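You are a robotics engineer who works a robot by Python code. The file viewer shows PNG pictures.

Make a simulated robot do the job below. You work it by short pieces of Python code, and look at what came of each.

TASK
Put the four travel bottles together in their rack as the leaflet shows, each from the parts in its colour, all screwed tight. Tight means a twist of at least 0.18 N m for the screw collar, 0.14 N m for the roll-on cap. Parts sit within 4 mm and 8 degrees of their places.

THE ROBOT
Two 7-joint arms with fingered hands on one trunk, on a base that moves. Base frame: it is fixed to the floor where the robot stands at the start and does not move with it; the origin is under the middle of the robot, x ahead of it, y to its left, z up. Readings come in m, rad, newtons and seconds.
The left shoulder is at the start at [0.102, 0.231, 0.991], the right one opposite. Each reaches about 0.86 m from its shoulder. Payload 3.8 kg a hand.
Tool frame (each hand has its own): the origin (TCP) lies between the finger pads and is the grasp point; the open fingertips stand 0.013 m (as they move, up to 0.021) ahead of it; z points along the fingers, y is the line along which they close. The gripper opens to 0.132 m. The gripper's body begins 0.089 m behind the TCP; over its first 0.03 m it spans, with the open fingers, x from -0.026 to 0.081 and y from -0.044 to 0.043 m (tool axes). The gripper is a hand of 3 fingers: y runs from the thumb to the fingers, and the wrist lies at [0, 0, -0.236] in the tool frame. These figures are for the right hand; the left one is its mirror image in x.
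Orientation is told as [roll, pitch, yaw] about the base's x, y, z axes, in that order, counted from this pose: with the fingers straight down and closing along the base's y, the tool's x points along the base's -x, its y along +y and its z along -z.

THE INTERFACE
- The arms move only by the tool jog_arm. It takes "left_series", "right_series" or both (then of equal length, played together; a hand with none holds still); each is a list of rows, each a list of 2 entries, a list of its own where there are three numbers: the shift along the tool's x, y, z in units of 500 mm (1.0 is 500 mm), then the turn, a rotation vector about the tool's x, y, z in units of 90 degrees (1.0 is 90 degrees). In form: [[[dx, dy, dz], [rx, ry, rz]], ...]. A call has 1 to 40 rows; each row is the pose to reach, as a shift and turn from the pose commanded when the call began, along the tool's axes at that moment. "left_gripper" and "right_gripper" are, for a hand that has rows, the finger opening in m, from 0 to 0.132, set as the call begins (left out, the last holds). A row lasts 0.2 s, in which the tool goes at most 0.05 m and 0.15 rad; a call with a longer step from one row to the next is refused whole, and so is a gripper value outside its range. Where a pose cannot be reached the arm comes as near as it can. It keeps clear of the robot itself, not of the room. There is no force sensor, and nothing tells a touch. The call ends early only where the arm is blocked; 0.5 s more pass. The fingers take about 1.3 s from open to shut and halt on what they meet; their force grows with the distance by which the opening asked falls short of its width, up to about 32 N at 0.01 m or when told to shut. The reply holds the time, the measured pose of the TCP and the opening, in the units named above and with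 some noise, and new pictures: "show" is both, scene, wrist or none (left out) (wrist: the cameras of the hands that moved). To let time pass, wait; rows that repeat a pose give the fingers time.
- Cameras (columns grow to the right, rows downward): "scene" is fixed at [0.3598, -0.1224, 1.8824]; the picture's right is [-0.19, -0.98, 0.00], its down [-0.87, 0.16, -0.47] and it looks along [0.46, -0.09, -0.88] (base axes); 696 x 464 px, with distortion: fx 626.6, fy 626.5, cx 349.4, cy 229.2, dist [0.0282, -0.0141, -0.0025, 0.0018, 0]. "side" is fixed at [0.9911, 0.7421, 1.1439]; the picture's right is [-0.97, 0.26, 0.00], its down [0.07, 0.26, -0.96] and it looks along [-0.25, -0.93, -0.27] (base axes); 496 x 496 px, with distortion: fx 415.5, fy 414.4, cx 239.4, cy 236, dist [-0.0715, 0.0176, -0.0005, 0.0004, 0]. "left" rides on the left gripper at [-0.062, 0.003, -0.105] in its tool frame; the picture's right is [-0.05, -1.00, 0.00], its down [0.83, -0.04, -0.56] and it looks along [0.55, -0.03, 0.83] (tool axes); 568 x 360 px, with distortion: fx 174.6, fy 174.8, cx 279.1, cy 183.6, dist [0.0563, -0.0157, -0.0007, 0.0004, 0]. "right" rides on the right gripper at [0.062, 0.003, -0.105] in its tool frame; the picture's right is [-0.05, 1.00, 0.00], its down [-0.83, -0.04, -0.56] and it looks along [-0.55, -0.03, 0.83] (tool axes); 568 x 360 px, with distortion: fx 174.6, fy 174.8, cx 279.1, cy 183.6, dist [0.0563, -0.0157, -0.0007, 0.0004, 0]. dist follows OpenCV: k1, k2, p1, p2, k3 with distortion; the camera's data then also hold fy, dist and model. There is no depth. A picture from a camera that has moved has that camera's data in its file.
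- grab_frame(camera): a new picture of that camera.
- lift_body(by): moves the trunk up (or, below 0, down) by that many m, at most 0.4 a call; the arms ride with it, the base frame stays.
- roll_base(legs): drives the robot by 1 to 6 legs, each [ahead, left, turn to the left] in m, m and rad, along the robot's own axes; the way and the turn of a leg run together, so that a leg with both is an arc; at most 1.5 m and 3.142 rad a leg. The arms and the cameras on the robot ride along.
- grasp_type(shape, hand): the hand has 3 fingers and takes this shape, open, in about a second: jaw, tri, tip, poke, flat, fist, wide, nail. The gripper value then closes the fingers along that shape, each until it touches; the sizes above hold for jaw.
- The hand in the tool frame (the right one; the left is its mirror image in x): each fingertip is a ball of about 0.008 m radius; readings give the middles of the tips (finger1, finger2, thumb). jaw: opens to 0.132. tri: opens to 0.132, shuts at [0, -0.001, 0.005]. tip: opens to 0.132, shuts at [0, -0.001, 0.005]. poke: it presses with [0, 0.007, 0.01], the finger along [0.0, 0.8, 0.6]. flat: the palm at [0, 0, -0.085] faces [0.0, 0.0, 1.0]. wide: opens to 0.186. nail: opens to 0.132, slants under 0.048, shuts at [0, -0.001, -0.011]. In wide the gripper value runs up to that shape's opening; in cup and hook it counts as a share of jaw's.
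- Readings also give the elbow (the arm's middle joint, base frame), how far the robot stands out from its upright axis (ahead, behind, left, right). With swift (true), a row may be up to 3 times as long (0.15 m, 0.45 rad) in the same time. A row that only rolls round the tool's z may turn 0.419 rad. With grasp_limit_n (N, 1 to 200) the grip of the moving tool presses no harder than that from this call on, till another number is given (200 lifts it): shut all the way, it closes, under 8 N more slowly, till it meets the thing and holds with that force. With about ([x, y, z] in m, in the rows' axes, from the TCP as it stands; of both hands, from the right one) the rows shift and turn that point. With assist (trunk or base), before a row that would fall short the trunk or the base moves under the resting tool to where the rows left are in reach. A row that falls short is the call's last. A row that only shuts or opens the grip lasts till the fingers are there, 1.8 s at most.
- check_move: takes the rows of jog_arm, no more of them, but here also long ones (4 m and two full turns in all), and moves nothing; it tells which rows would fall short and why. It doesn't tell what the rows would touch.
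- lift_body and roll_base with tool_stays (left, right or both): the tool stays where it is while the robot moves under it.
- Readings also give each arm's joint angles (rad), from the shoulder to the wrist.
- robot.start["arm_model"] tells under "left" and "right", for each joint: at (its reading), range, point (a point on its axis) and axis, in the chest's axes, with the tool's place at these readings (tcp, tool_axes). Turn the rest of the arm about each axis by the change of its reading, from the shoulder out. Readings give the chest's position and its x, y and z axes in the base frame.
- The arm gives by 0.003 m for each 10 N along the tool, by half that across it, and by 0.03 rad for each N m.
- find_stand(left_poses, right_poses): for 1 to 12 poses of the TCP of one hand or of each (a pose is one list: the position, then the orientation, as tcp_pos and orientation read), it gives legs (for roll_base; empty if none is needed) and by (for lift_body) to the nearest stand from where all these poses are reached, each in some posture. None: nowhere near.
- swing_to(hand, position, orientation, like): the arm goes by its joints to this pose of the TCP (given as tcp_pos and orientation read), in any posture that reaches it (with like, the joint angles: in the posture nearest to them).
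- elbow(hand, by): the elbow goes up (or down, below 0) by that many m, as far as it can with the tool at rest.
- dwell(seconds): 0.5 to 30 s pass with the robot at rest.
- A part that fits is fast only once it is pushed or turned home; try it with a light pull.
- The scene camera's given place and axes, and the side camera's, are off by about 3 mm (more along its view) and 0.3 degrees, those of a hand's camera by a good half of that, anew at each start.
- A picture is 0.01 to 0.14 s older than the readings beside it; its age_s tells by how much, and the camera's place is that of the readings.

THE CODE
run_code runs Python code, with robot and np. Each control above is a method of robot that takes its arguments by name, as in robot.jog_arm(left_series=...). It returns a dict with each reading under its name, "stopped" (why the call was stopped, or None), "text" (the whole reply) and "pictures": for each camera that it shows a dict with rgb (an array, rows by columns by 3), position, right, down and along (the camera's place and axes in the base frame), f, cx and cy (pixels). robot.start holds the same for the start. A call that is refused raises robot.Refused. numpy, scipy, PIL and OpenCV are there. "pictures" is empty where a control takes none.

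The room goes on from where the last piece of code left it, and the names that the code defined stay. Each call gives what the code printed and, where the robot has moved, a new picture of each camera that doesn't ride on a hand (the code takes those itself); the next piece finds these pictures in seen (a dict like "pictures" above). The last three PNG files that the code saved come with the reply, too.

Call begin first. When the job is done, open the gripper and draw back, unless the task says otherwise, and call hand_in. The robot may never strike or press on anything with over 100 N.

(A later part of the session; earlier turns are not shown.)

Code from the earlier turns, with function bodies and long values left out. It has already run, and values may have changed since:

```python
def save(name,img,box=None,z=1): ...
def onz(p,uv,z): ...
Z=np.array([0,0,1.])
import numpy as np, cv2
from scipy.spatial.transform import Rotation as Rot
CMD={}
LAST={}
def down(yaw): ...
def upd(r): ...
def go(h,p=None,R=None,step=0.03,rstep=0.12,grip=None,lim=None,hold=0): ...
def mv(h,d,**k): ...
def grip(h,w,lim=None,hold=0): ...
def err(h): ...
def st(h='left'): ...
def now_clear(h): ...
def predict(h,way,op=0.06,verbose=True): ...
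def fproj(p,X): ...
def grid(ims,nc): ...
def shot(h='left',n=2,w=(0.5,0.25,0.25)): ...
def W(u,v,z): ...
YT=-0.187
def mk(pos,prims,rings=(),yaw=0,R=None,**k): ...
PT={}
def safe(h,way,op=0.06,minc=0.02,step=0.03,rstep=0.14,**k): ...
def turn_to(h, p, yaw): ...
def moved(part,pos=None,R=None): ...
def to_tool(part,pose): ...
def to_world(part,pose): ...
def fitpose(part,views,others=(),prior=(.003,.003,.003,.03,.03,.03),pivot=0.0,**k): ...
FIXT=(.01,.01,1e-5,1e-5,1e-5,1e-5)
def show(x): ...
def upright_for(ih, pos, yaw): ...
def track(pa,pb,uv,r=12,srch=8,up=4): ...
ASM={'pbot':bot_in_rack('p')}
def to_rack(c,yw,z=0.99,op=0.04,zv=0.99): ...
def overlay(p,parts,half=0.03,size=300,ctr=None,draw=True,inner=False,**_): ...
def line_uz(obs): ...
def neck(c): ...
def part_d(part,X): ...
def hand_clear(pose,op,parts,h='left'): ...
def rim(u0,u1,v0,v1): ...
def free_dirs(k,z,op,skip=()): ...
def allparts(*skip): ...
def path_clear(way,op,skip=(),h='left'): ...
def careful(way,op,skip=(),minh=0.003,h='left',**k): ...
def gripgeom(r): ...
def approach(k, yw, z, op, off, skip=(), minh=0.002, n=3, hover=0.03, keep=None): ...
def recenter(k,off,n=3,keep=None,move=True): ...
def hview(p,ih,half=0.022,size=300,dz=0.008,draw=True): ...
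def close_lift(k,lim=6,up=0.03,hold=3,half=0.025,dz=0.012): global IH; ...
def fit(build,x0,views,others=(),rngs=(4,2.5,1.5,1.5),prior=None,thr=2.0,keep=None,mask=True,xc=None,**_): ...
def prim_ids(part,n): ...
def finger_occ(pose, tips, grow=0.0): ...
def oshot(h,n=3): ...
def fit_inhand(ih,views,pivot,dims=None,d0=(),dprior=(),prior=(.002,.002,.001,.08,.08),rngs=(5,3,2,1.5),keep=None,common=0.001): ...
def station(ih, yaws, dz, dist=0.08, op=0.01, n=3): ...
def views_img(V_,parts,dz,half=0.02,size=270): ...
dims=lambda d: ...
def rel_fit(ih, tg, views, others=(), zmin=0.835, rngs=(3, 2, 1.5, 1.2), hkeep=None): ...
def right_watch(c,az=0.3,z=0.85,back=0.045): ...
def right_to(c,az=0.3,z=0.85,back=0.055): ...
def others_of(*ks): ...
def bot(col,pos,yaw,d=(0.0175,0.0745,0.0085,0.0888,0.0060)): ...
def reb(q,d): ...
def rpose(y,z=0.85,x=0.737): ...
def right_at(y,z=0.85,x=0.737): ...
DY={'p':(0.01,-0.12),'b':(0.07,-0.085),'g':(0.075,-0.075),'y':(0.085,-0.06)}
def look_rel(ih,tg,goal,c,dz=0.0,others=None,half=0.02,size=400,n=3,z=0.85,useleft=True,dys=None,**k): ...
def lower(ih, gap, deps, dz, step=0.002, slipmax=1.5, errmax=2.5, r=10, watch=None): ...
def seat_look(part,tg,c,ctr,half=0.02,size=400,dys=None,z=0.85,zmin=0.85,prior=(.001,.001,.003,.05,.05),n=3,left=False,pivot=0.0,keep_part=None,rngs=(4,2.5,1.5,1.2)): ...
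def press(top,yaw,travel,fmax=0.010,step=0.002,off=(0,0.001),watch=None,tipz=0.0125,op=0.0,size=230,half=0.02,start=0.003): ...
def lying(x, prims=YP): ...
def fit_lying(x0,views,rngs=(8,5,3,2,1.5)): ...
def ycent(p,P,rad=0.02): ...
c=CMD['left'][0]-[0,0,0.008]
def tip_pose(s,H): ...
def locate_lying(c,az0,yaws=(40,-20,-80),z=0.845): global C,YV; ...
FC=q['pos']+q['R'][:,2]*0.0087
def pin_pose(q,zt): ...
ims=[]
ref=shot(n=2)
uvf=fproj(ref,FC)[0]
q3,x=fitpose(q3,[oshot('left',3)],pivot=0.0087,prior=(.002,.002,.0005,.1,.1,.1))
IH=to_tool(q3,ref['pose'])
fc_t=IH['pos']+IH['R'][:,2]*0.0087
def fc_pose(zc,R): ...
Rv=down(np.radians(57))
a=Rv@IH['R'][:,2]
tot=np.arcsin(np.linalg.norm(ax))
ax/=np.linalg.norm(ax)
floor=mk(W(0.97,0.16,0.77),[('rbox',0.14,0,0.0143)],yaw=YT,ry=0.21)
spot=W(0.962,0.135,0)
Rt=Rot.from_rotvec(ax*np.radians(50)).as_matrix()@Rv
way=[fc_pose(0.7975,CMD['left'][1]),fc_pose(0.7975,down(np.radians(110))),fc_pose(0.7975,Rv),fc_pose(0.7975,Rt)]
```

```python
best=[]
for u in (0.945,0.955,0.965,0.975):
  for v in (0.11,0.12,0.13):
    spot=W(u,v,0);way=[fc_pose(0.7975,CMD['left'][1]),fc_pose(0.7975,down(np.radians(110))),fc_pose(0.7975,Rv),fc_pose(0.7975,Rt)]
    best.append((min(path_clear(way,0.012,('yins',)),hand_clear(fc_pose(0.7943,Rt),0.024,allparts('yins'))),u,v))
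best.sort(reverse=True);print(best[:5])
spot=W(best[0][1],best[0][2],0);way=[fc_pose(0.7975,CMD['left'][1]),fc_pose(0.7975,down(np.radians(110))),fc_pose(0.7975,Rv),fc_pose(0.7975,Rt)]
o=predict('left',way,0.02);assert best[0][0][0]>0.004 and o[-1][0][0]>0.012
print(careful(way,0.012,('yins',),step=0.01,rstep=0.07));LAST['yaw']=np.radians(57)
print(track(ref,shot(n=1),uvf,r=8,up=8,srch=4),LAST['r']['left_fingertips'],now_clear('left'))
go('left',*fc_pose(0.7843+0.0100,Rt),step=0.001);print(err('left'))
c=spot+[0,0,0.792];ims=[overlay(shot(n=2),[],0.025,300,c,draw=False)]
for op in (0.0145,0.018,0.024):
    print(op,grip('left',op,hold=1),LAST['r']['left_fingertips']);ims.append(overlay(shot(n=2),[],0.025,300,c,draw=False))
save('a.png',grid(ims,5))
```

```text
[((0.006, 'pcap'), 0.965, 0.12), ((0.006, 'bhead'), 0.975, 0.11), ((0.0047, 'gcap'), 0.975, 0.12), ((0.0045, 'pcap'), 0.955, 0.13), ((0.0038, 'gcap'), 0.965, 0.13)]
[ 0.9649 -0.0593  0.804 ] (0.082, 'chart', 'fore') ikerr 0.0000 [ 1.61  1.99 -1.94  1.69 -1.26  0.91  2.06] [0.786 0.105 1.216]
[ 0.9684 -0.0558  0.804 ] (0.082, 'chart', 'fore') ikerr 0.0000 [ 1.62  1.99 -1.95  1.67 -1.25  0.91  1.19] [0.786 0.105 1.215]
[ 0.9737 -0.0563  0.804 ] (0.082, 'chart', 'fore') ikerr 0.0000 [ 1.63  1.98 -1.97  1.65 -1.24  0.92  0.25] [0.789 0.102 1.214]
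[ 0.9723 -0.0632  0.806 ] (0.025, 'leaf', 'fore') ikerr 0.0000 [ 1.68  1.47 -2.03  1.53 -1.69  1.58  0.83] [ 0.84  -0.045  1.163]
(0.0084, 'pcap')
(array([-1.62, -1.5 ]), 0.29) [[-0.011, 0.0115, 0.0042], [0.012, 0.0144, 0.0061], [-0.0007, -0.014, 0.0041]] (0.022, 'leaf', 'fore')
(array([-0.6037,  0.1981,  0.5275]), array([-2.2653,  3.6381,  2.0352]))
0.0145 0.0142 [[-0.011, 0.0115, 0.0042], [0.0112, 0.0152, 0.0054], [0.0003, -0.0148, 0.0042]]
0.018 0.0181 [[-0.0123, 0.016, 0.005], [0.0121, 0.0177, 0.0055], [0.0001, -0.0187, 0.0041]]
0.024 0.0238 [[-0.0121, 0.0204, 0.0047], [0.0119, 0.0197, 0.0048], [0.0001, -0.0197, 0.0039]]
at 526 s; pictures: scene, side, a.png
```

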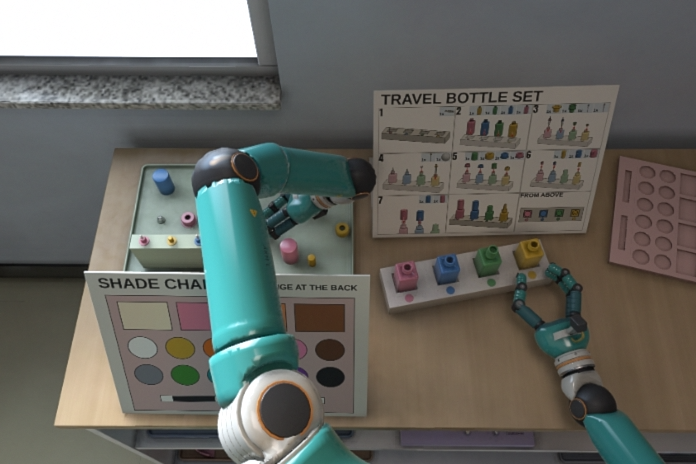

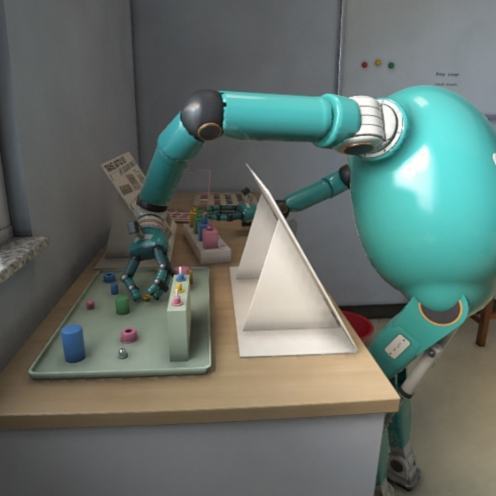

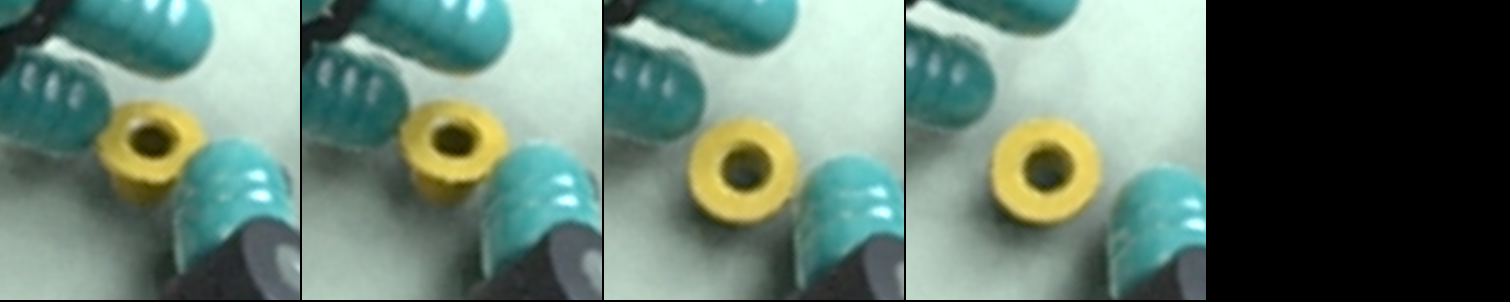

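```python
mv('left',[0,0,0.02],step=0.006)
careful([(CMD['left'][0]+[0,0,0.04],Rv)],0.024,('yins',),rstep=0.1);careful(turn_to('left',spot+[0,0,0.93],np.radians(79)),0.03,('yins',))
p=shot(n=2);c=onz(p,ycent(p,spot+[0,0,0.793],0.02),0.7935)
ZT=0.7844
PT['yins']=mk([c[0],c[1],ZT],[('cyl',0.0089,0.008,0.0095),('cyl',0.0055,0,0.008)],[(0.003,0.0095)],col='y')
q,x=fitpose(PT['yins'],[p],prior=FIXT);PT['yins']=q;print(q['pos'],fit.info)
print(hand_clear(CMD['left'],0.132,allparts()))
upd(robot.grasp_type(shape='nail',hand='left'));print(grip('left',0.024,lim=3,hold=3),LAST['r']['left_fingertips']);st()
opc,yc=gripgeom(0.0085);R=down(np.radians(79));P=q['pos']
go('left',np.r_[(P-R@[0,yc,0])[:2],0.83],step=0.015);go('left',np.r_[CMD['left'][0][:2],0.80],step=0.008)
IH,p2,q=recenter('yins',[0,yc]);i1=overlay(p2,[q],0.05,450,P+[0,0,0.01])
go('left',np.r_[CMD['left'][0][:2],0.785],step=0.004);IH,p2,q=recenter('yins',[0,yc]);st()
def tipballs(p): return [mk(p['pose'][0]+p['pose'][1]@t,[('sph',0.008,0,0)]) for t in LAST['r']['left_fingertips']]
save('a.png',grid([i1,overlay(p2,[q]+tipballs(p2),0.05,450,P+[0,0,0.01])],2))
```

```text
[ 0.9698 -0.0653  0.7844] ([118], 0.12)
(0.0752, 'blk')
0.0248 [[-0.0123, 0.0194, -0.0114], [0.0122, 0.0198, -0.0114], [-0.0001, -0.0208, -0.0124]]
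left cmd [ 0.9705 -0.0614  0.93  ] ori [-0.     0.     1.379] err mm [-1.8  0.2  0.5] mrad [ 1.  1. -2.] open 0.0248 q [1.735, 2.145, -1.672, 1.705, -1.267, 1.323, 0.658] elb [0.7615, 0.1386, 1.2318]
in tool [ 0.49  2.35 15.96] ([108], 0.29) err [-1.2  1.   1.4]
in tool [-0.04  2.35  0.89] ([93], 0.2) err [1.  0.1 0.4]
left cmd [ 0.9713 -0.0661  0.785 ] ori [-0.     0.     1.379] err mm [1.2 0.5 0.2] mrad [ 1.  1. -2.] open 0.0248 q [1.504, 1.927, -1.878, 1.642, -1.229, 0.86, 0.656] elb [0.7985, 0.0893, 1.2069]
at 539 s; pictures: scene, side, a.png
```

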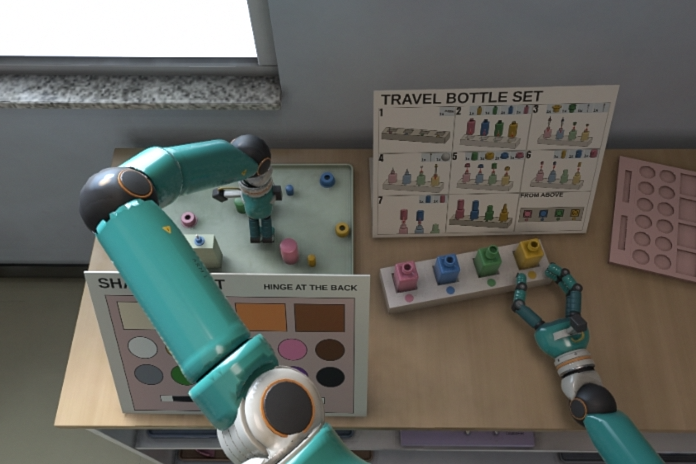

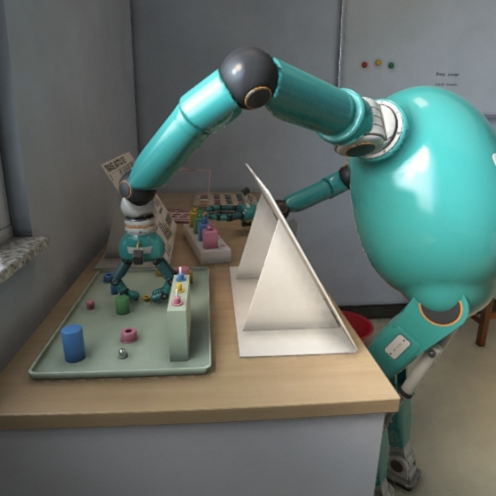

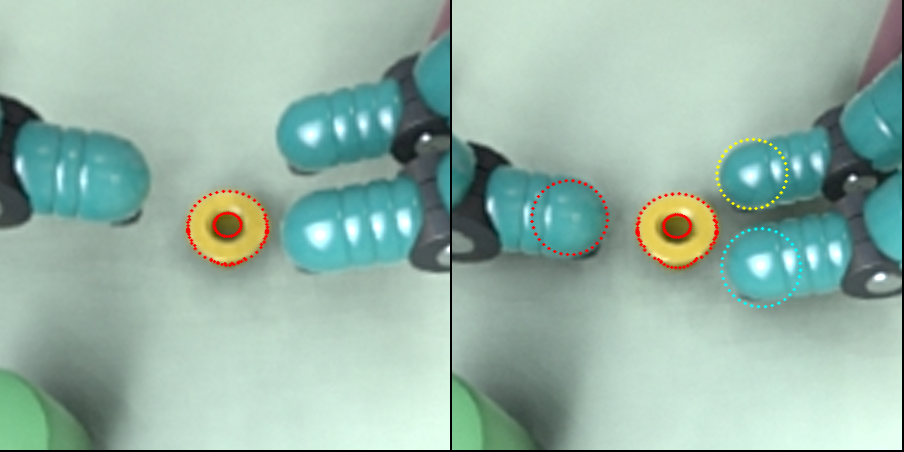

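```python
R=CMD['left'][1]@Rot.from_rotvec([-0.025,0,0]).as_matrix();go('left',CMD['left'][0]+(CMD['left'][1]-R)@[0,0,-0.012],R)
for z in (0.7835,0.7825,0.7815,0.7808):
    go('left',np.r_[CMD['left'][0][:2],z],step=0.001);print(z,err('left')[0].round(1),LAST['r']['left_fingertips'])
    if err('left')[0][2]>1.6: break
grip('left',0.018,hold=1)
p=shot(n=3);q,x=fitpose(PT['yins'],[p],prior=FIXT);ih=to_tool(q,p['pose']);print(show(ih['pos']+ih['R'][:,2]*0.0087),fit.info,LAST['r']['left_fingertips'],err('left')[0].round(1))
save('a.png',grid([overlay(p,[q]+tipballs(p),0.03,450,P+[0,0,0.009])],2))
```

```text
0.7835 [ 0.2 -0.6  0.1] [[-0.0123, 0.0194, -0.0114], [0.0122, 0.0198, -0.0114], [-0.0001, -0.0208, -0.0124]]
0.7825 [-0.1  0.9 -0.9] [[-0.0123, 0.0194, -0.0114], [0.0122, 0.0198, -0.0114], [-0.0001, -0.0208, -0.0124]]
0.7815 [ 1.2  0.4 -0.5] [[-0.0123, 0.0194, -0.0114], [0.0122, 0.0198, -0.0114], [-0.0001, -0.0208, -0.0124]]
0.7808 [1.2 0.4 0.3] [[-0.0123, 0.0194, -0.0114], [0.0122, 0.0198, -0.0114], [-0.0001, -0.0208, -0.0124]]
[  0.95   1.69 -12.31] ([90], 0.22) [[-0.0115, 0.0177, -0.0113], [0.012, 0.0174, -0.0112], [-0.0001, -0.0174, -0.0122]] [1.1 0.6 0.1]
at 544 s; pictures: scene, side, a.png
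```

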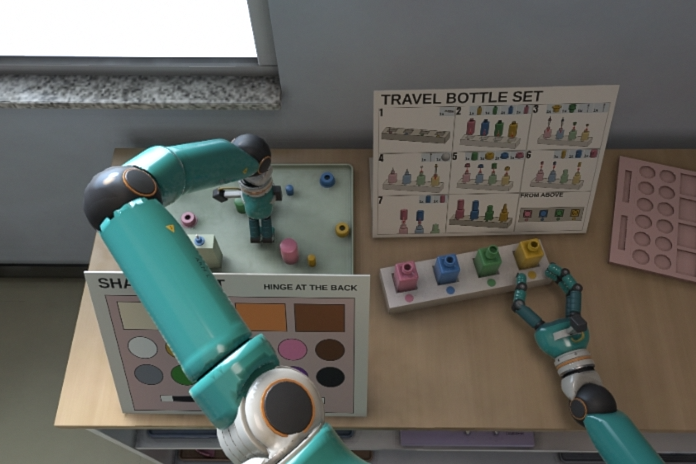

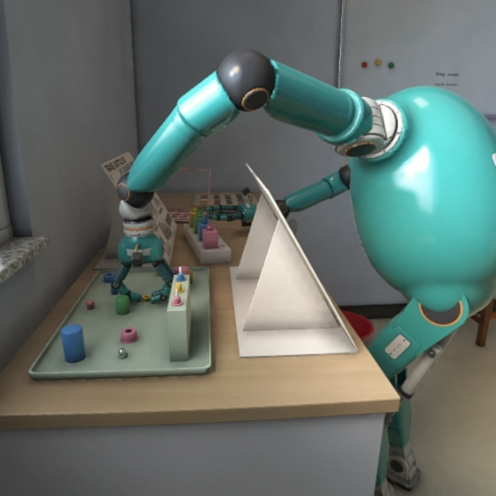

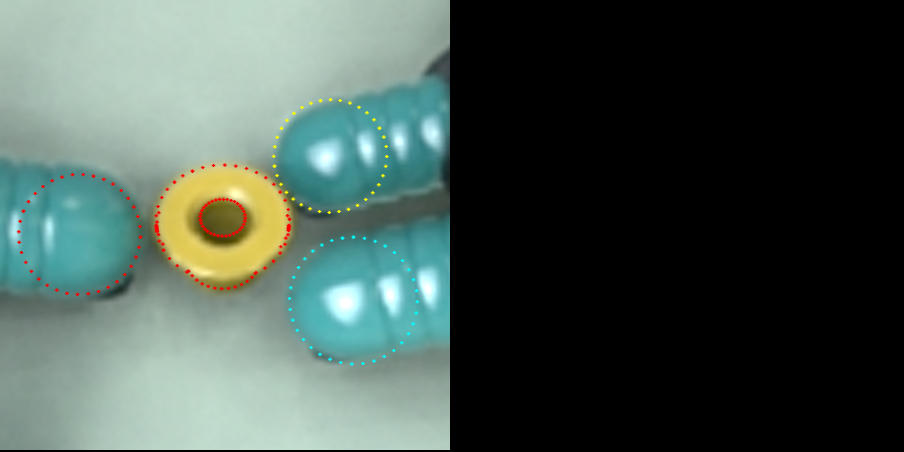

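```python
mv('left',CMD['left'][1]@[0.0006,0,0]);ims=[];c=P+[0,0,0.009]
for op in (0.0145,0.011,0.0075):
    print(op,grip('left',op,lim=3,hold=1),LAST['r']['left_fingertips'],err('left')[0].round(1));ims.append(overlay(shot(n=2),[],0.025,280,c,draw=False))
ref=shot(n=2);uvf=fproj(ref,c)[0]
mv('left',[0,0,0.003],step=0.001);p=shot(n=2);print(track(ref,p,uvf,r=8,up=8,srch=4),LAST['r']['left_fingertips']);ims.append(overlay(p,[],0.025,280,c+[0,0,0.003],draw=False))
upd(robot.dwell(seconds=4));p=shot(n=2);print(track(ref,p,uvf,r=8,up=8,srch=4),LAST['r']['left_fingertips']);ims.append(overlay(p,[],0.025,280,c+[0,0,0.003],draw=False))
save('a.png',grid(ims,5))
```

```text
0.0145 0.0164 [[-0.0121, 0.0152, -0.0105], [0.0121, 0.0157, -0.0107], [0.0005, -0.0156, -0.0129]] [ 1.2 -0.1  0.1]
0.011 0.0141 [[-0.0124, 0.0138, -0.0109], [0.0125, 0.0143, -0.011], [-0.0001, -0.0156, -0.0125]] [ 1.2 -0.1  0.1]
0.0075 0.0127 [[-0.0124, 0.0138, -0.0109], [0.012, 0.0134, -0.0105], [-0.0004, -0.0143, -0.0129]] [ 1.2 -0.   0.1]
(array([-0.12, -0.25]), 0.99) [[-0.0123, 0.0131, -0.0108], [0.0122, 0.0132, -0.012], [-0.0006, -0.0137, -0.0115]]
(array([-0.5 , -0.25]), 0.99) [[-0.0123, 0.0131, -0.0108], [0.0122, 0.0132, -0.012], [-0.0005, -0.0129, -0.0131]]
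at 552 s; pictures: scene, side, a.png
```

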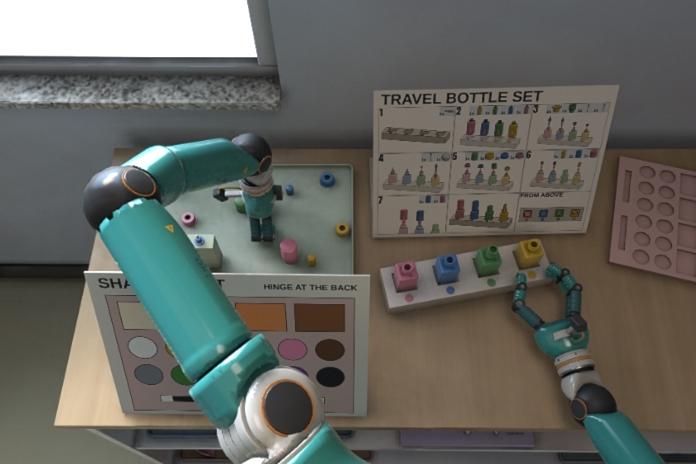

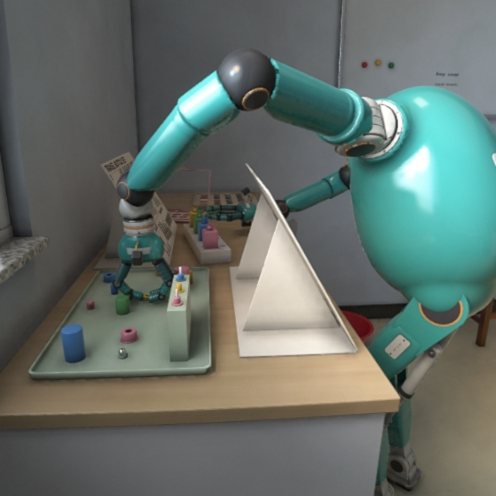

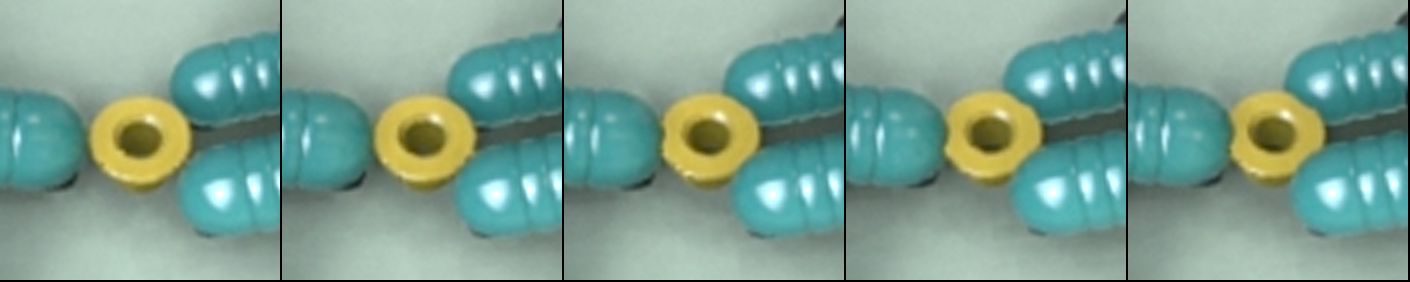

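```python
ref=shot(n=2);uvf=fproj(ref,c+[0,0,0.003])[0]
upd(robot.dwell(seconds=8));p=shot(n=2);t=track(ref,p,uvf,r=8,up=8,srch=4);print(t,LAST['r']['left_fingertips'])
assert np.linalg.norm(t[0])<0.45
IH=to_tool(moved(PT['yins'],PT['yins']['pos']+[0,0,0.003]),CMD['left']);del PT['yins']
q,x=fitpose(to_world(IH,p['pose']),[p],pivot=0.009,prior=(.002,.002,.0003,.01,.01,1e-5));IH=to_tool(q,p['pose']);print(show(IH['pos']),fit.info)
mv('left',[0,0,0.02],step=0.01);mv('left',[0,0,0.11],step=0.03)
to_rack('b',0.0,z=0.95,zv=0.93)
def finger_occ(pose,tips,grow=0.0):
    L=[];nailshape=LAST['r']['left_shape']=='nail'
    for i,t in enumerate(np.array(tips,float)):
        op=2*(abs(t[1])-0.008);sg=1 if i<2 else -1;x=np.sign(t[0])*0.012 if i<2 else 0
        if nailshape: pts=[(t[1],t[2]),(t[1]+sg*0.021,t[2]-0.002),(t[1]+sg*0.04,t[2]-0.03)];nail=(t[1]+sg*0.0,t[2]+0.0062)
        elif i<2: pts=[(t[1],t[2]),(t[1]+0.016,t[2]-0.013),(0.039+0.34*op,-0.041)];nail=(t[1]+0.004,t[2]+0.0065)
        else: pts=[(t[1],t[2]),(t[1]-0.0105,t[2]-0.018),(-0.041-0.3*op,-0.042)];nail=(t[1]-0.0055,t[2]+0.0055)
        for (a,b),(r0,r1) in zip(zip(pts[:-1],pts[1:]),((0.0075,0.009),(0.010,0.011))):
            for s in np.linspace(0,1,6): L.append((x,a[0]+(b[0]-a[0])*s,a[1]+(b[1]-a[1])*s,r0+(r1-r0)*s))
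        L+=[(x+dx,*nail,0.003) for dx in(-0.003,0.003)]
    return [mk(pose[0]+pose[1]@np.array(l[:3]),[('sph',l[3]+grow,0,0)]) for l in L]
SVW=station(IH,[0.1,-0.4,-0.8],0.005,dist=0.085)
dims=lambda d:dict(prims=[('cyl',0.0088,d[1],0.0095),('cyl',d[0],0.0006,d[1]),('cyl',d[0]-0.0006,0,0.0006)],rings=[(0.003,0.0095)])
q,qs=fit_inhand(IH,SVW,0.009,dims,[0.0056,0.008],[.0005,.0005]);print(LAST['r']['left_fingertips'])
save('a.png',views_img(SVW,qs,0.005,half=0.016,size=300))
```

```text
(array([0.38, 0.12]), 0.99) [[-0.0123, 0.0131, -0.0108], [0.0122, 0.0132, -0.012], [-0.0003, -0.0123, -0.0117]]
[ 0.13  1.91 -3.61] ([44], 0.4)
in hand [ 0.26  2.99 -3.71] axis [ 4.77 -5.12] dims [5.57 8.15] common [-4.07 -1.07  0.25] ([70, 85, 78, 81], 0.3)
[[-0.0123, 0.0131, -0.0108], [0.0122, 0.0132, -0.012], [-0.0003, -0.0123, -0.0117]]
at 572 s; pictures: scene, side, a.png
```

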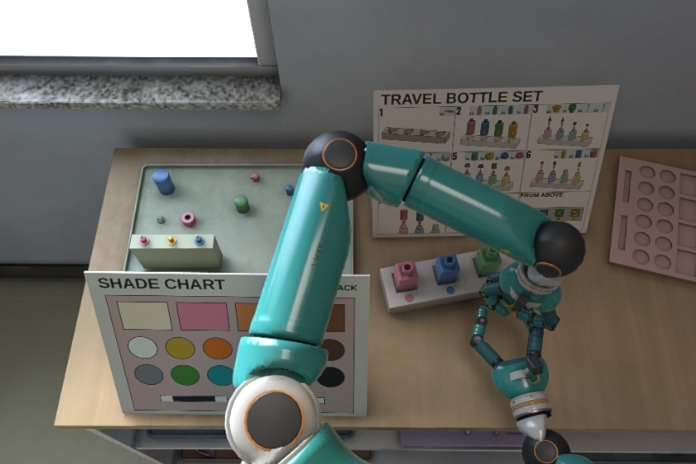

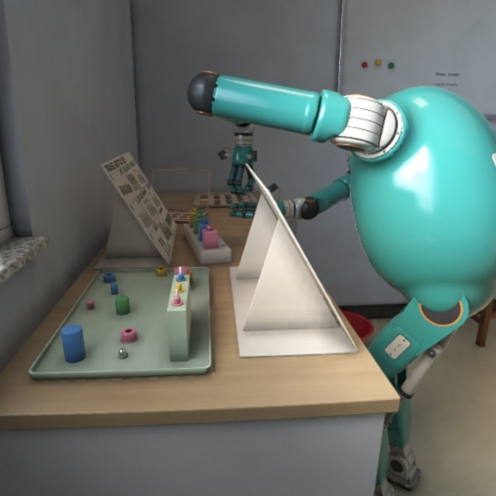

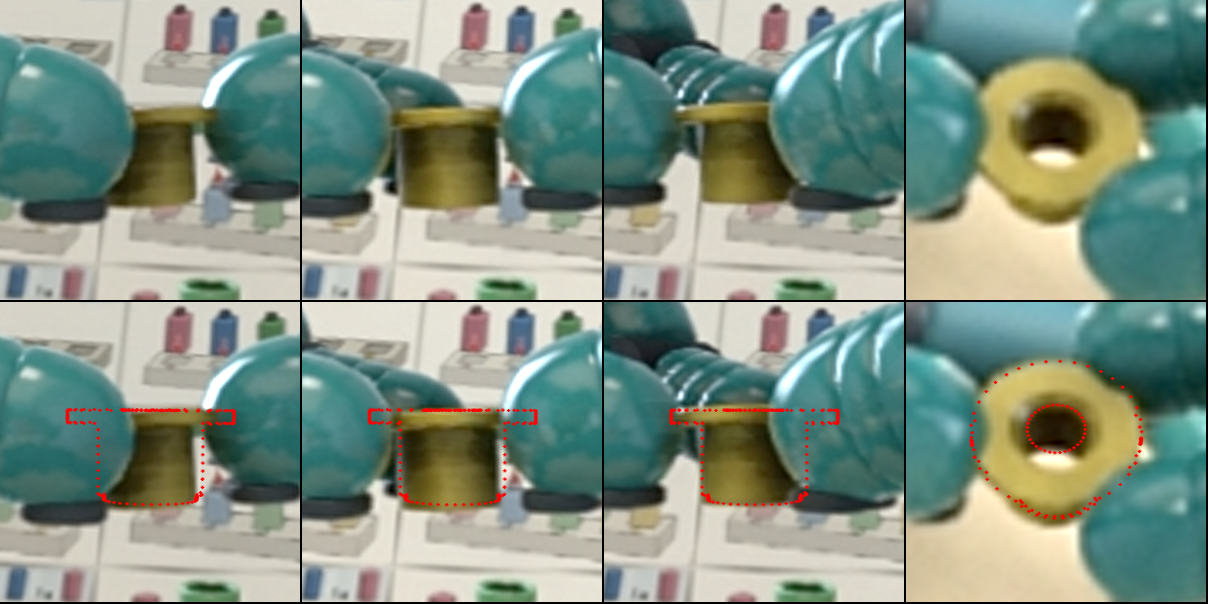

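```python
dims=lambda d:dict(prims=[('cyl',0.0088,d[1],d[1]+0.0013),('cyl',d[0],0.0005,d[1]),('cyl',d[0]-0.0005,0,0.0005)],rings=[(0.003,d[1]+0.0013)])
q,qs=fit_inhand(IH,SVW,0.009,dims,[0.0057,0.0088],[.0005,.001],common=0.0006);IH=q
N=neck('y')
safe('left',turn_to('left',[0.76,-0.50,0.94],-0.45),0.03)
right_at(N[1]+0.085,0.875,0.71);right_at(N[1]+0.085)
safe('left',[upright_for(IH,N+[0,0,0.025],-0.45),upright_for(IH,N+[0,0,0.003],-0.45)],0.03,step=0.01);print(now_clear('left'))
d,ims=look_rel(IH,[ASM['ybot']],N,'y',zmin=0.85)
H,x,ps=rel_fit(IH,[ASM['ybot']],LAST['V'][1:],others_of('ybot'),zmin=0.865);print(show(H['pos']-N),fit.info)
save('a.png',grid(ims,3))
```

```text
in hand [-0.55  2.85 -3.51] axis [14.15 13.35] dims [5.39 9.46] common [-0.13 -0.32 -0.43] ([72, 87, 70, 83], 0.25)
(0.052, 'chart', 'upper')
offset [-0.98 -0.47  2.39] corr [-0.87 -0.34 -0.58  1.49 -0.41  0.95 -0.07  0.82  0.09 -0.46  0.71  0.27] ([85, 9, 65, 53, 70, 45], 0.24) err [-1.1 -0.7  1.5]
[-0.04 -0.51  1.7 ] ([65, 36, 58, 34], 0.17)
at 579 s; pictures: scene, side, a.png
```

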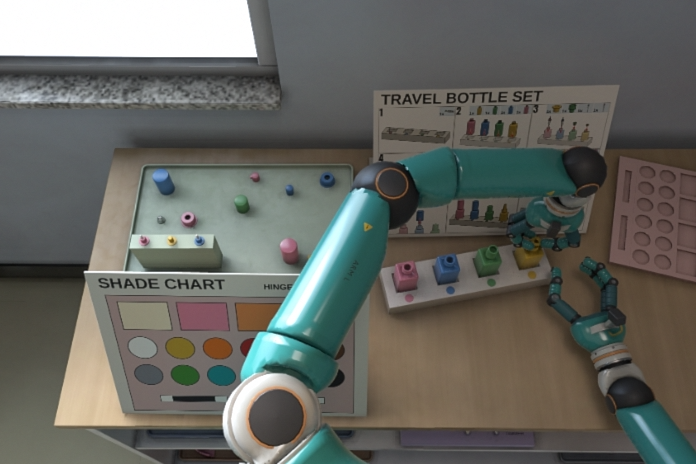

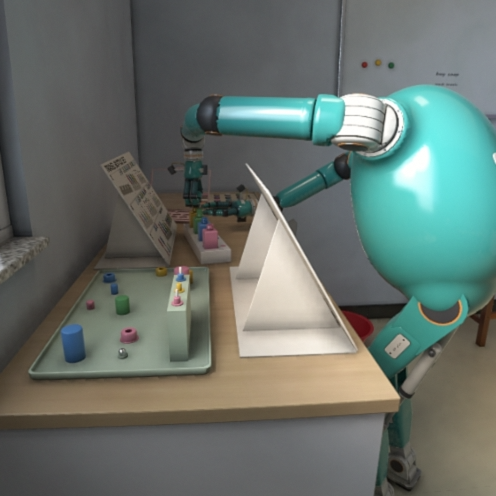

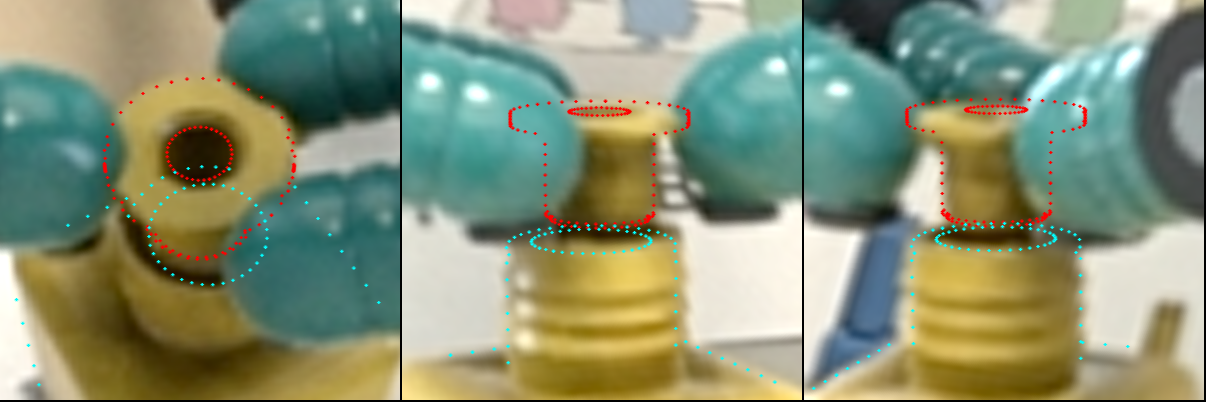

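```python
mv('left',[0.0006,0.0005,0])
dep,ims=lower(IH,0.0022,[-0.0005,0.0005,0.0015,0.0025,0.0035],0.0105,watch=N+[0,0,0.002],slipmax=1.6,errmax=2.6,r=8)
save('a.png',grid(ims,6))
```

```text
-0.5 [ 0.  -1.1 -0.5] slip (array([0., 0.]), 1.0) 0.0085
0.5 [-0.6 -0.4  0.8] slip (array([-0.12,  0.38]), 1.0) 0.0085
1.5 [0.6 0.4 0.3] slip (array([-0.5 ,  0.12]), 0.98) 0.0092
2.5 [0.7 0.3 0.9] slip (array([-0.62,  0.25]), 0.97) 0.0093
3.5 [-0.1  0.2  2. ] slip (array([-0.75,  0.5 ]), 0.96) 0.0097
at 582 s; pictures: scene, side, a.png
```

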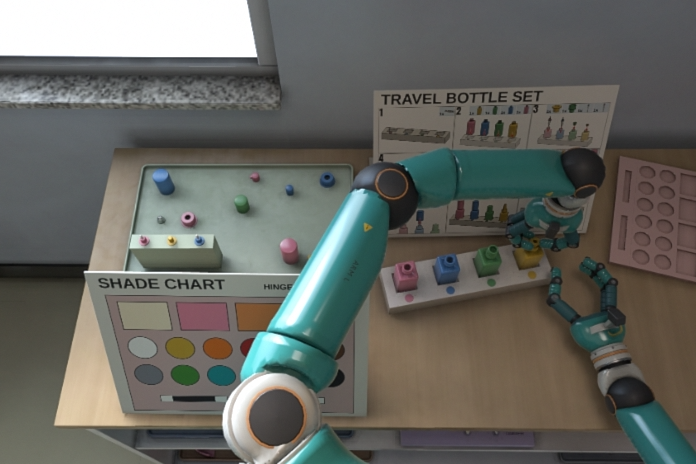

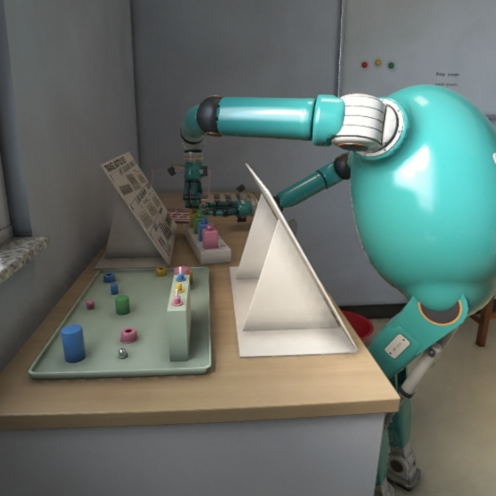

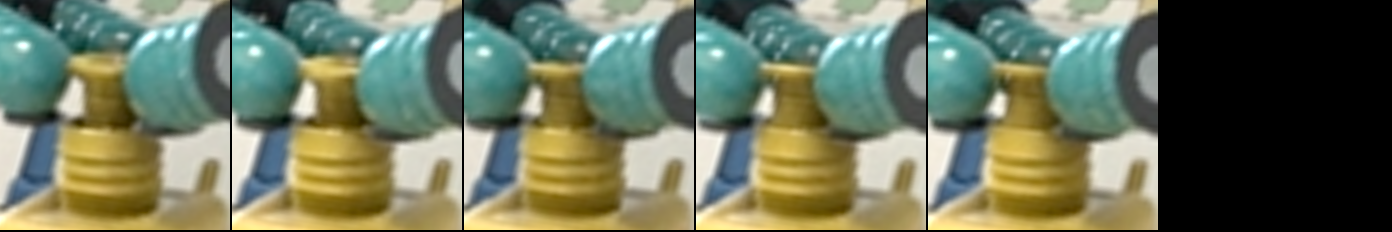

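```python
V_=[]
def two_views(c,n=3,z=0.85,dys=None,x=0.737):
    V_=[]
    for y in sorted([neck(c)[1]+d for d in (dys or DY[c])],key=lambda y:abs(y-CMD['right'][0][1])):
        right_at(y,z,x);V_.append(oshot('right',n))
    return V_
Va=two_views('y');la=oshot('left',3)
mv('left',[0,0,0.006],step=0.002)
Vb=two_views('y');lb=oshot('left',3);print(LAST['r']['left_fingertips'])
save('a.png',grid([overlay(p,[],0.016,420,N+[0,0,0.003],draw=False) for p in Va+[la]+Vb[::-1]+[lb]],3))
```

```text
[[-0.0123, 0.0126, -0.0111], [0.0125, 0.0127, -0.0109], [0.0001, -0.0135, -0.0122]]
at 586 s; pictures: scene, side, a.png
```

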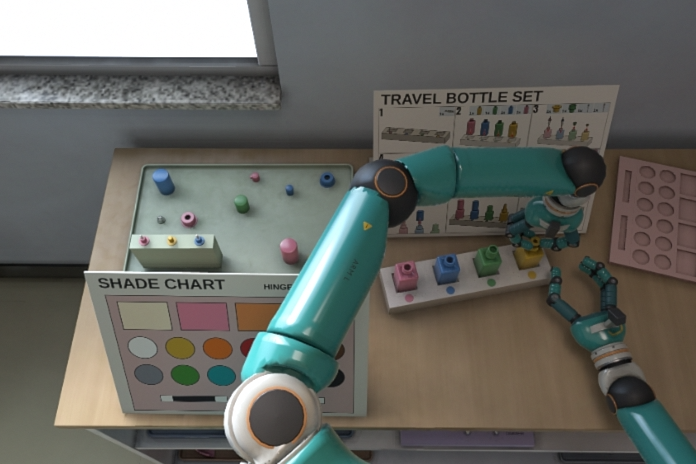

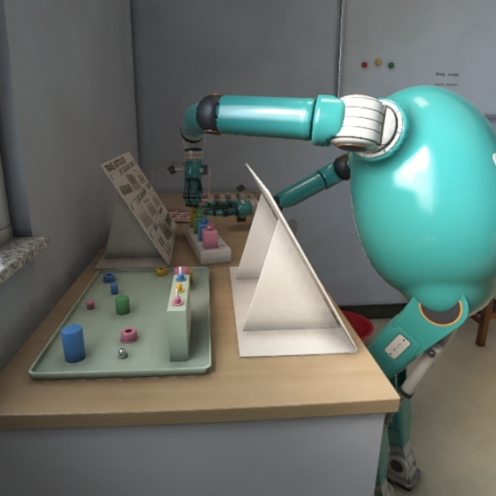

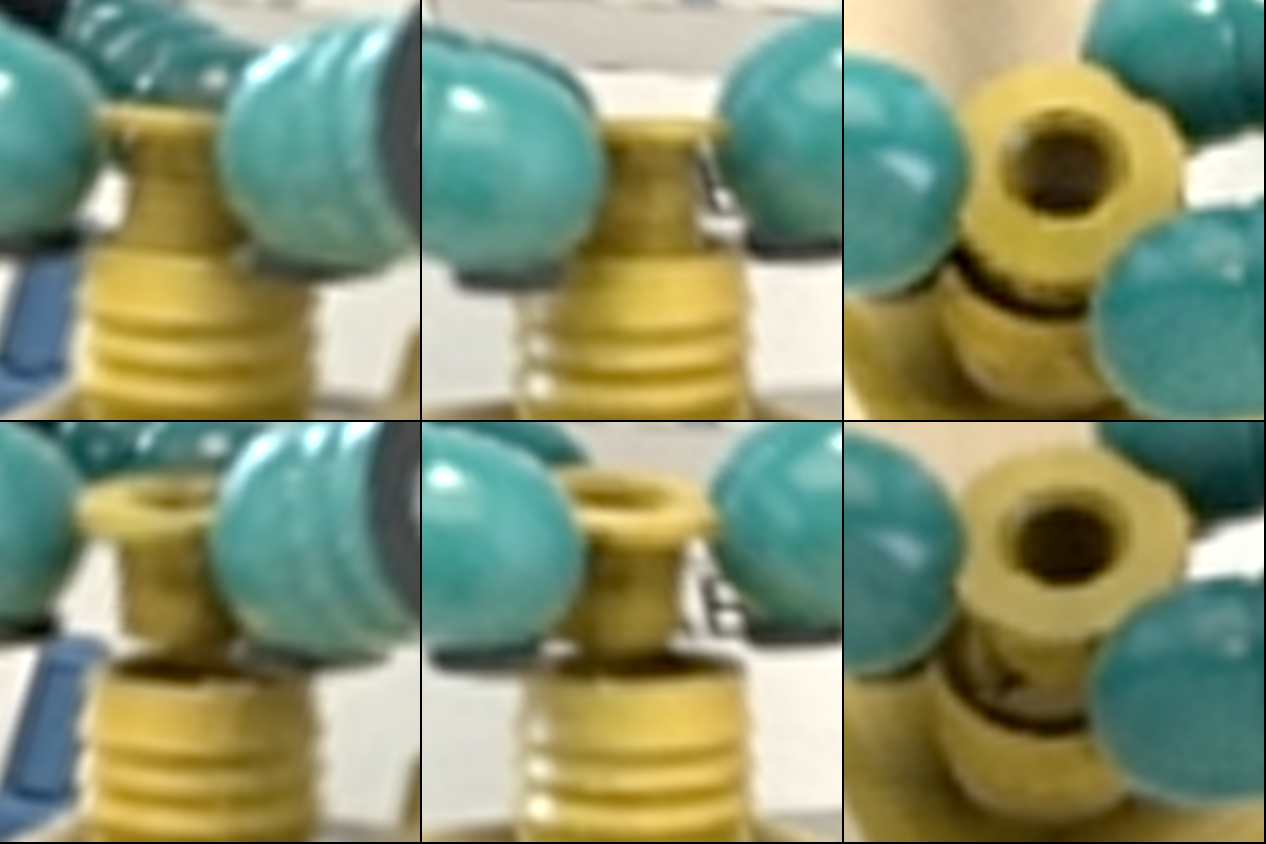

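```python
mv('left',[0,0,0.035],step=0.012);right_at(-0.48,0.875,0.69)
SVW=station(IH,[-0.9,-0.45,0.0,0.45],0.005,dist=0.085)
q,qs=fit_inhand(IH,SVW,0.0101,None,prior=(.001,.001,.001,.2,.2),common=0.0007,rngs=(6,4,3,2,1.5));print(LAST['r']['left_fingertips'])
save('a.png',views_img(SVW,qs,0.005,half=0.014,size=280))
```

```text
in hand [-0.51  3.16 -3.64] axis [ 17.85 -38.17] dims [] common [-0.26  0.06  0.02] ([72, 92, 69, 35, 85], 0.2)
[[-0.0123, 0.0126, -0.0111], [0.0125, 0.0127, -0.0109], [0.0001, -0.0135, -0.0122]]
at 595 s; pictures: scene, side, a.png
```

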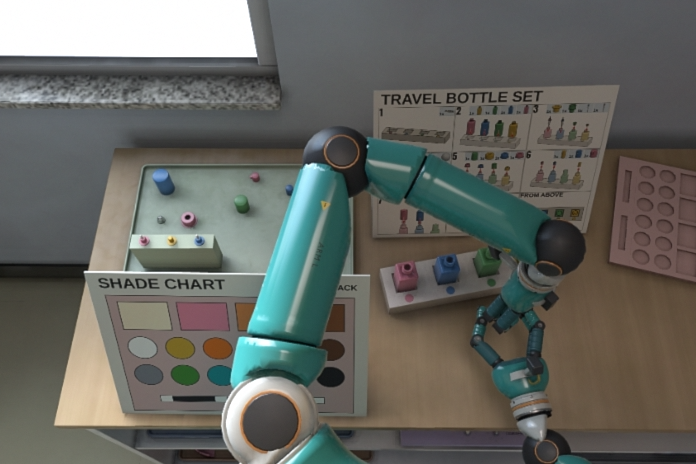

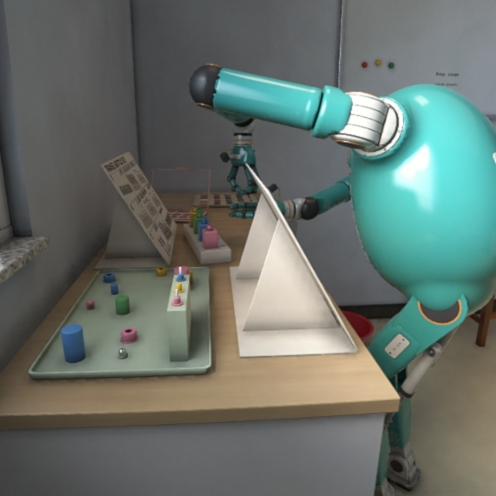

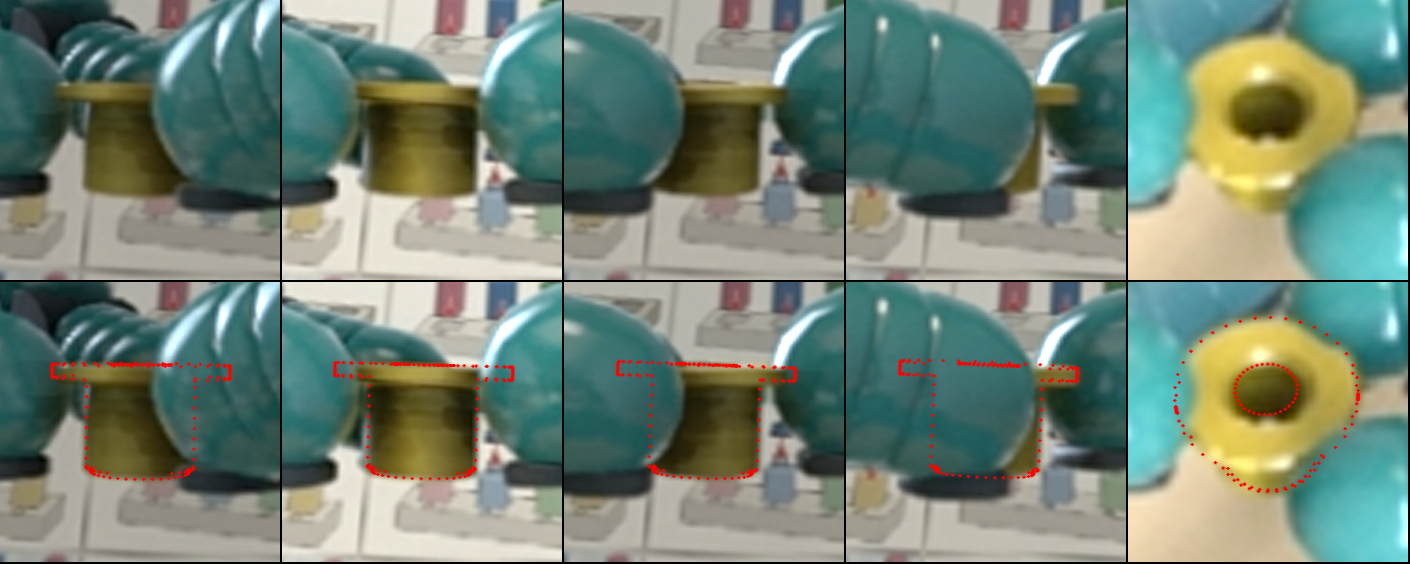

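```python
IH=q
safe('left',turn_to('left',[0.76,-0.50,0.94],-0.45),0.03)
right_at(N[1]+0.085,0.875,0.71);right_at(N[1]+0.085)
safe('left',[upright_for(IH,N+[0.0005,0.0003,0.025],-0.45),upright_for(IH,N+[0.0005,0.0003,0.002],-0.45)],0.03,step=0.008)
d,ims=look_rel(IH,[ASM['ybot']],N,'y',zmin=0.865,useleft=False,half=0.016,size=420)
save('a.png',grid(ims+[overlay(p,[],0.016,420,N+[0,0,0.004],draw=False) for p in LAST['V'][1:]],2))
```

```text
offset [0.03 0.83 2.39] corr [-0.29  0.47  0.45 -0.09  0.26  0.17 -0.78  0.49  0.66] ([59, 32, 54, 32], 0.17) err [-0.1 -0.8  0.1]
at 603 s; pictures: scene, side, a.png
```

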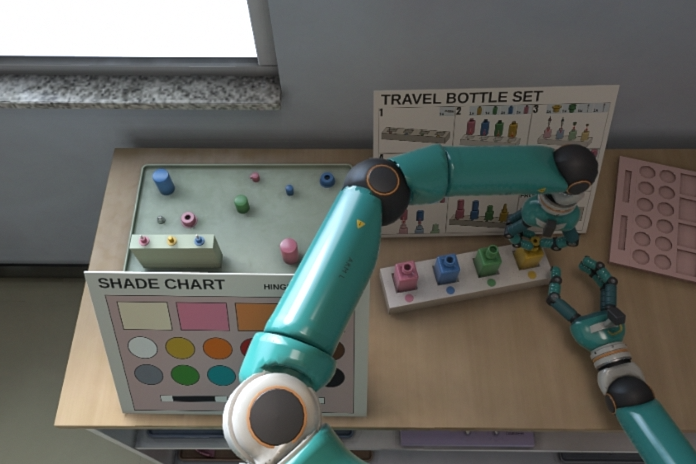

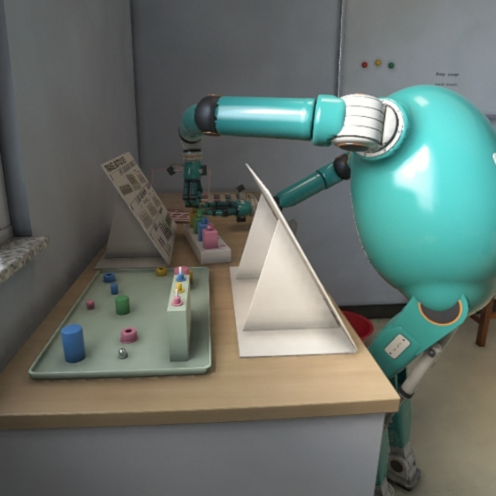

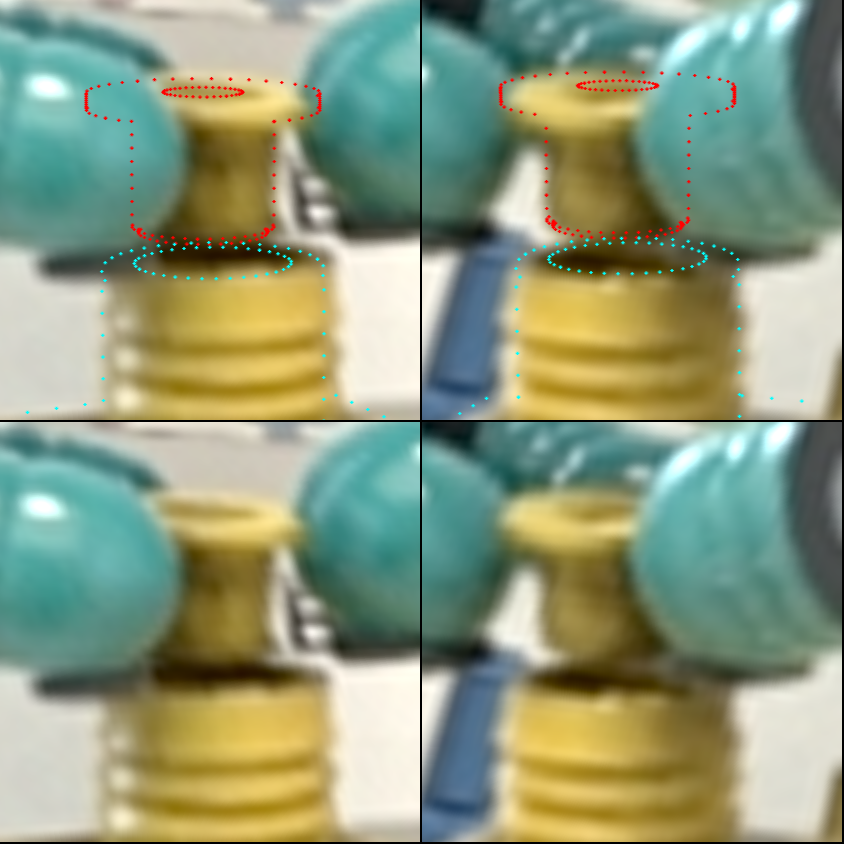

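```python
mv('left',[-0.00025,-0.00085,-0.0008])
d,ims=look_rel(IH,[ASM['ybot']],N,'y',zmin=0.865,useleft=False,half=0.016,size=330)
if np.linalg.norm(d[:2])>0.0003: mv('left',[-d[0]*0.6,-d[1]*0.7,0])
dep,i2=lower(IH,d[2],[0.0,0.001,0.0018],0.0105,slipmax=1.6,errmax=2.0,r=8)
Va=two_views('y')
save('a.png',grid(ims+[overlay(p,[],0.016,330,N+[0,0,0.004],draw=False) for p in Va],4))
```

```text
offset [1.04 0.05 1.13] corr [ 0.76  0.4   0.17 -0.43  0.62  0.56 -0.04 -0.26  0.47] ([61, 29, 52, 26], 0.17) err [-0.9  0.4 -0.5]
0.0 [-0.3  0.3  0.3] slip (array([0., 0.]), 1.0) 0.0088
1.0 [-1.5 -0.8  0.7] slip (array([0.25, 0.62]), 0.99) 0.0092
1.8 [-1.4 -0.8  1.4] slip (array([0.25, 0.75]), 0.99) 0.0093
at 608 s; pictures: scene, side, a.png
```

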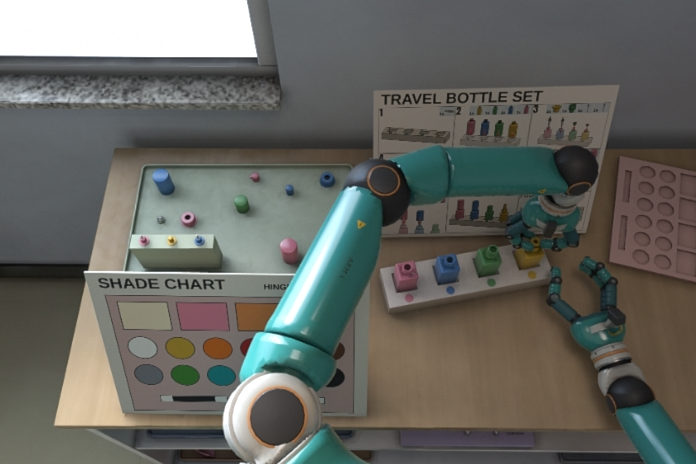

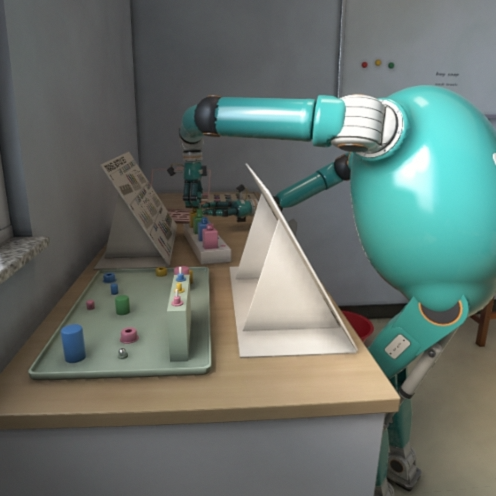

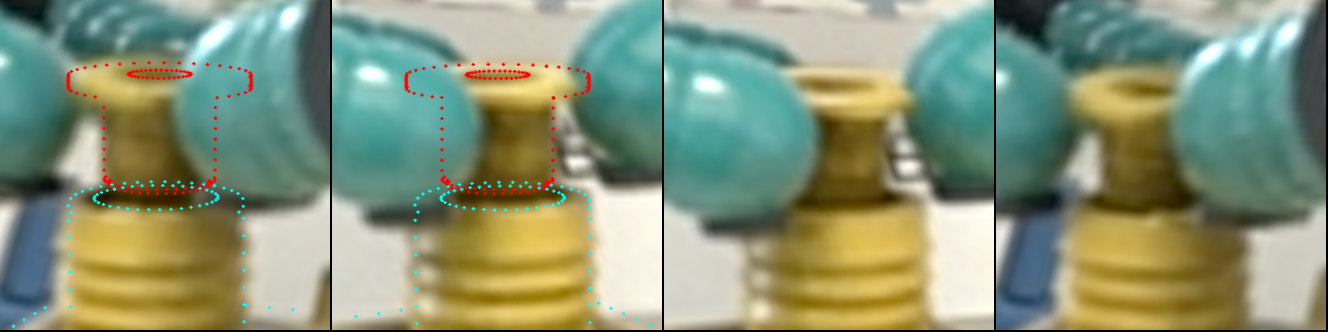

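```python
mv('left',[0,0,0.0007]);grip('left',0.016,hold=1);grip('left',0.03,hold=1)
i0=overlay(shot('right',2),[],0.016,330,N+[0,0,0.004],draw=False)
mv('left',[0,0,0.03],step=0.008)
Yi=moved(IH,N-[0,0,0.001],np.eye(3))
Yi,ims=seat_look(Yi,[ASM['ybot']],'y',N+[0,0,0.004],half=0.016,size=330,keep_part=lambda X:X[:,2]>N[2]+0.001,prior=(.001,.001,.003,.15,.15),zmin=0.865)
save('a.png',grid(ims+[i0,overlay(shot('left',2),[],0.016,330,N+[0,0,0.004],draw=False)],4))
```

```text
part at [0.2  1.08 0.12] axis [188.45 105.65] views [-0.94  1.03  0.05 -0.57  0.23  0.27] ([20, 22, 41, 32], 0.33)
at 613 s; pictures: scene, side, a.png
```

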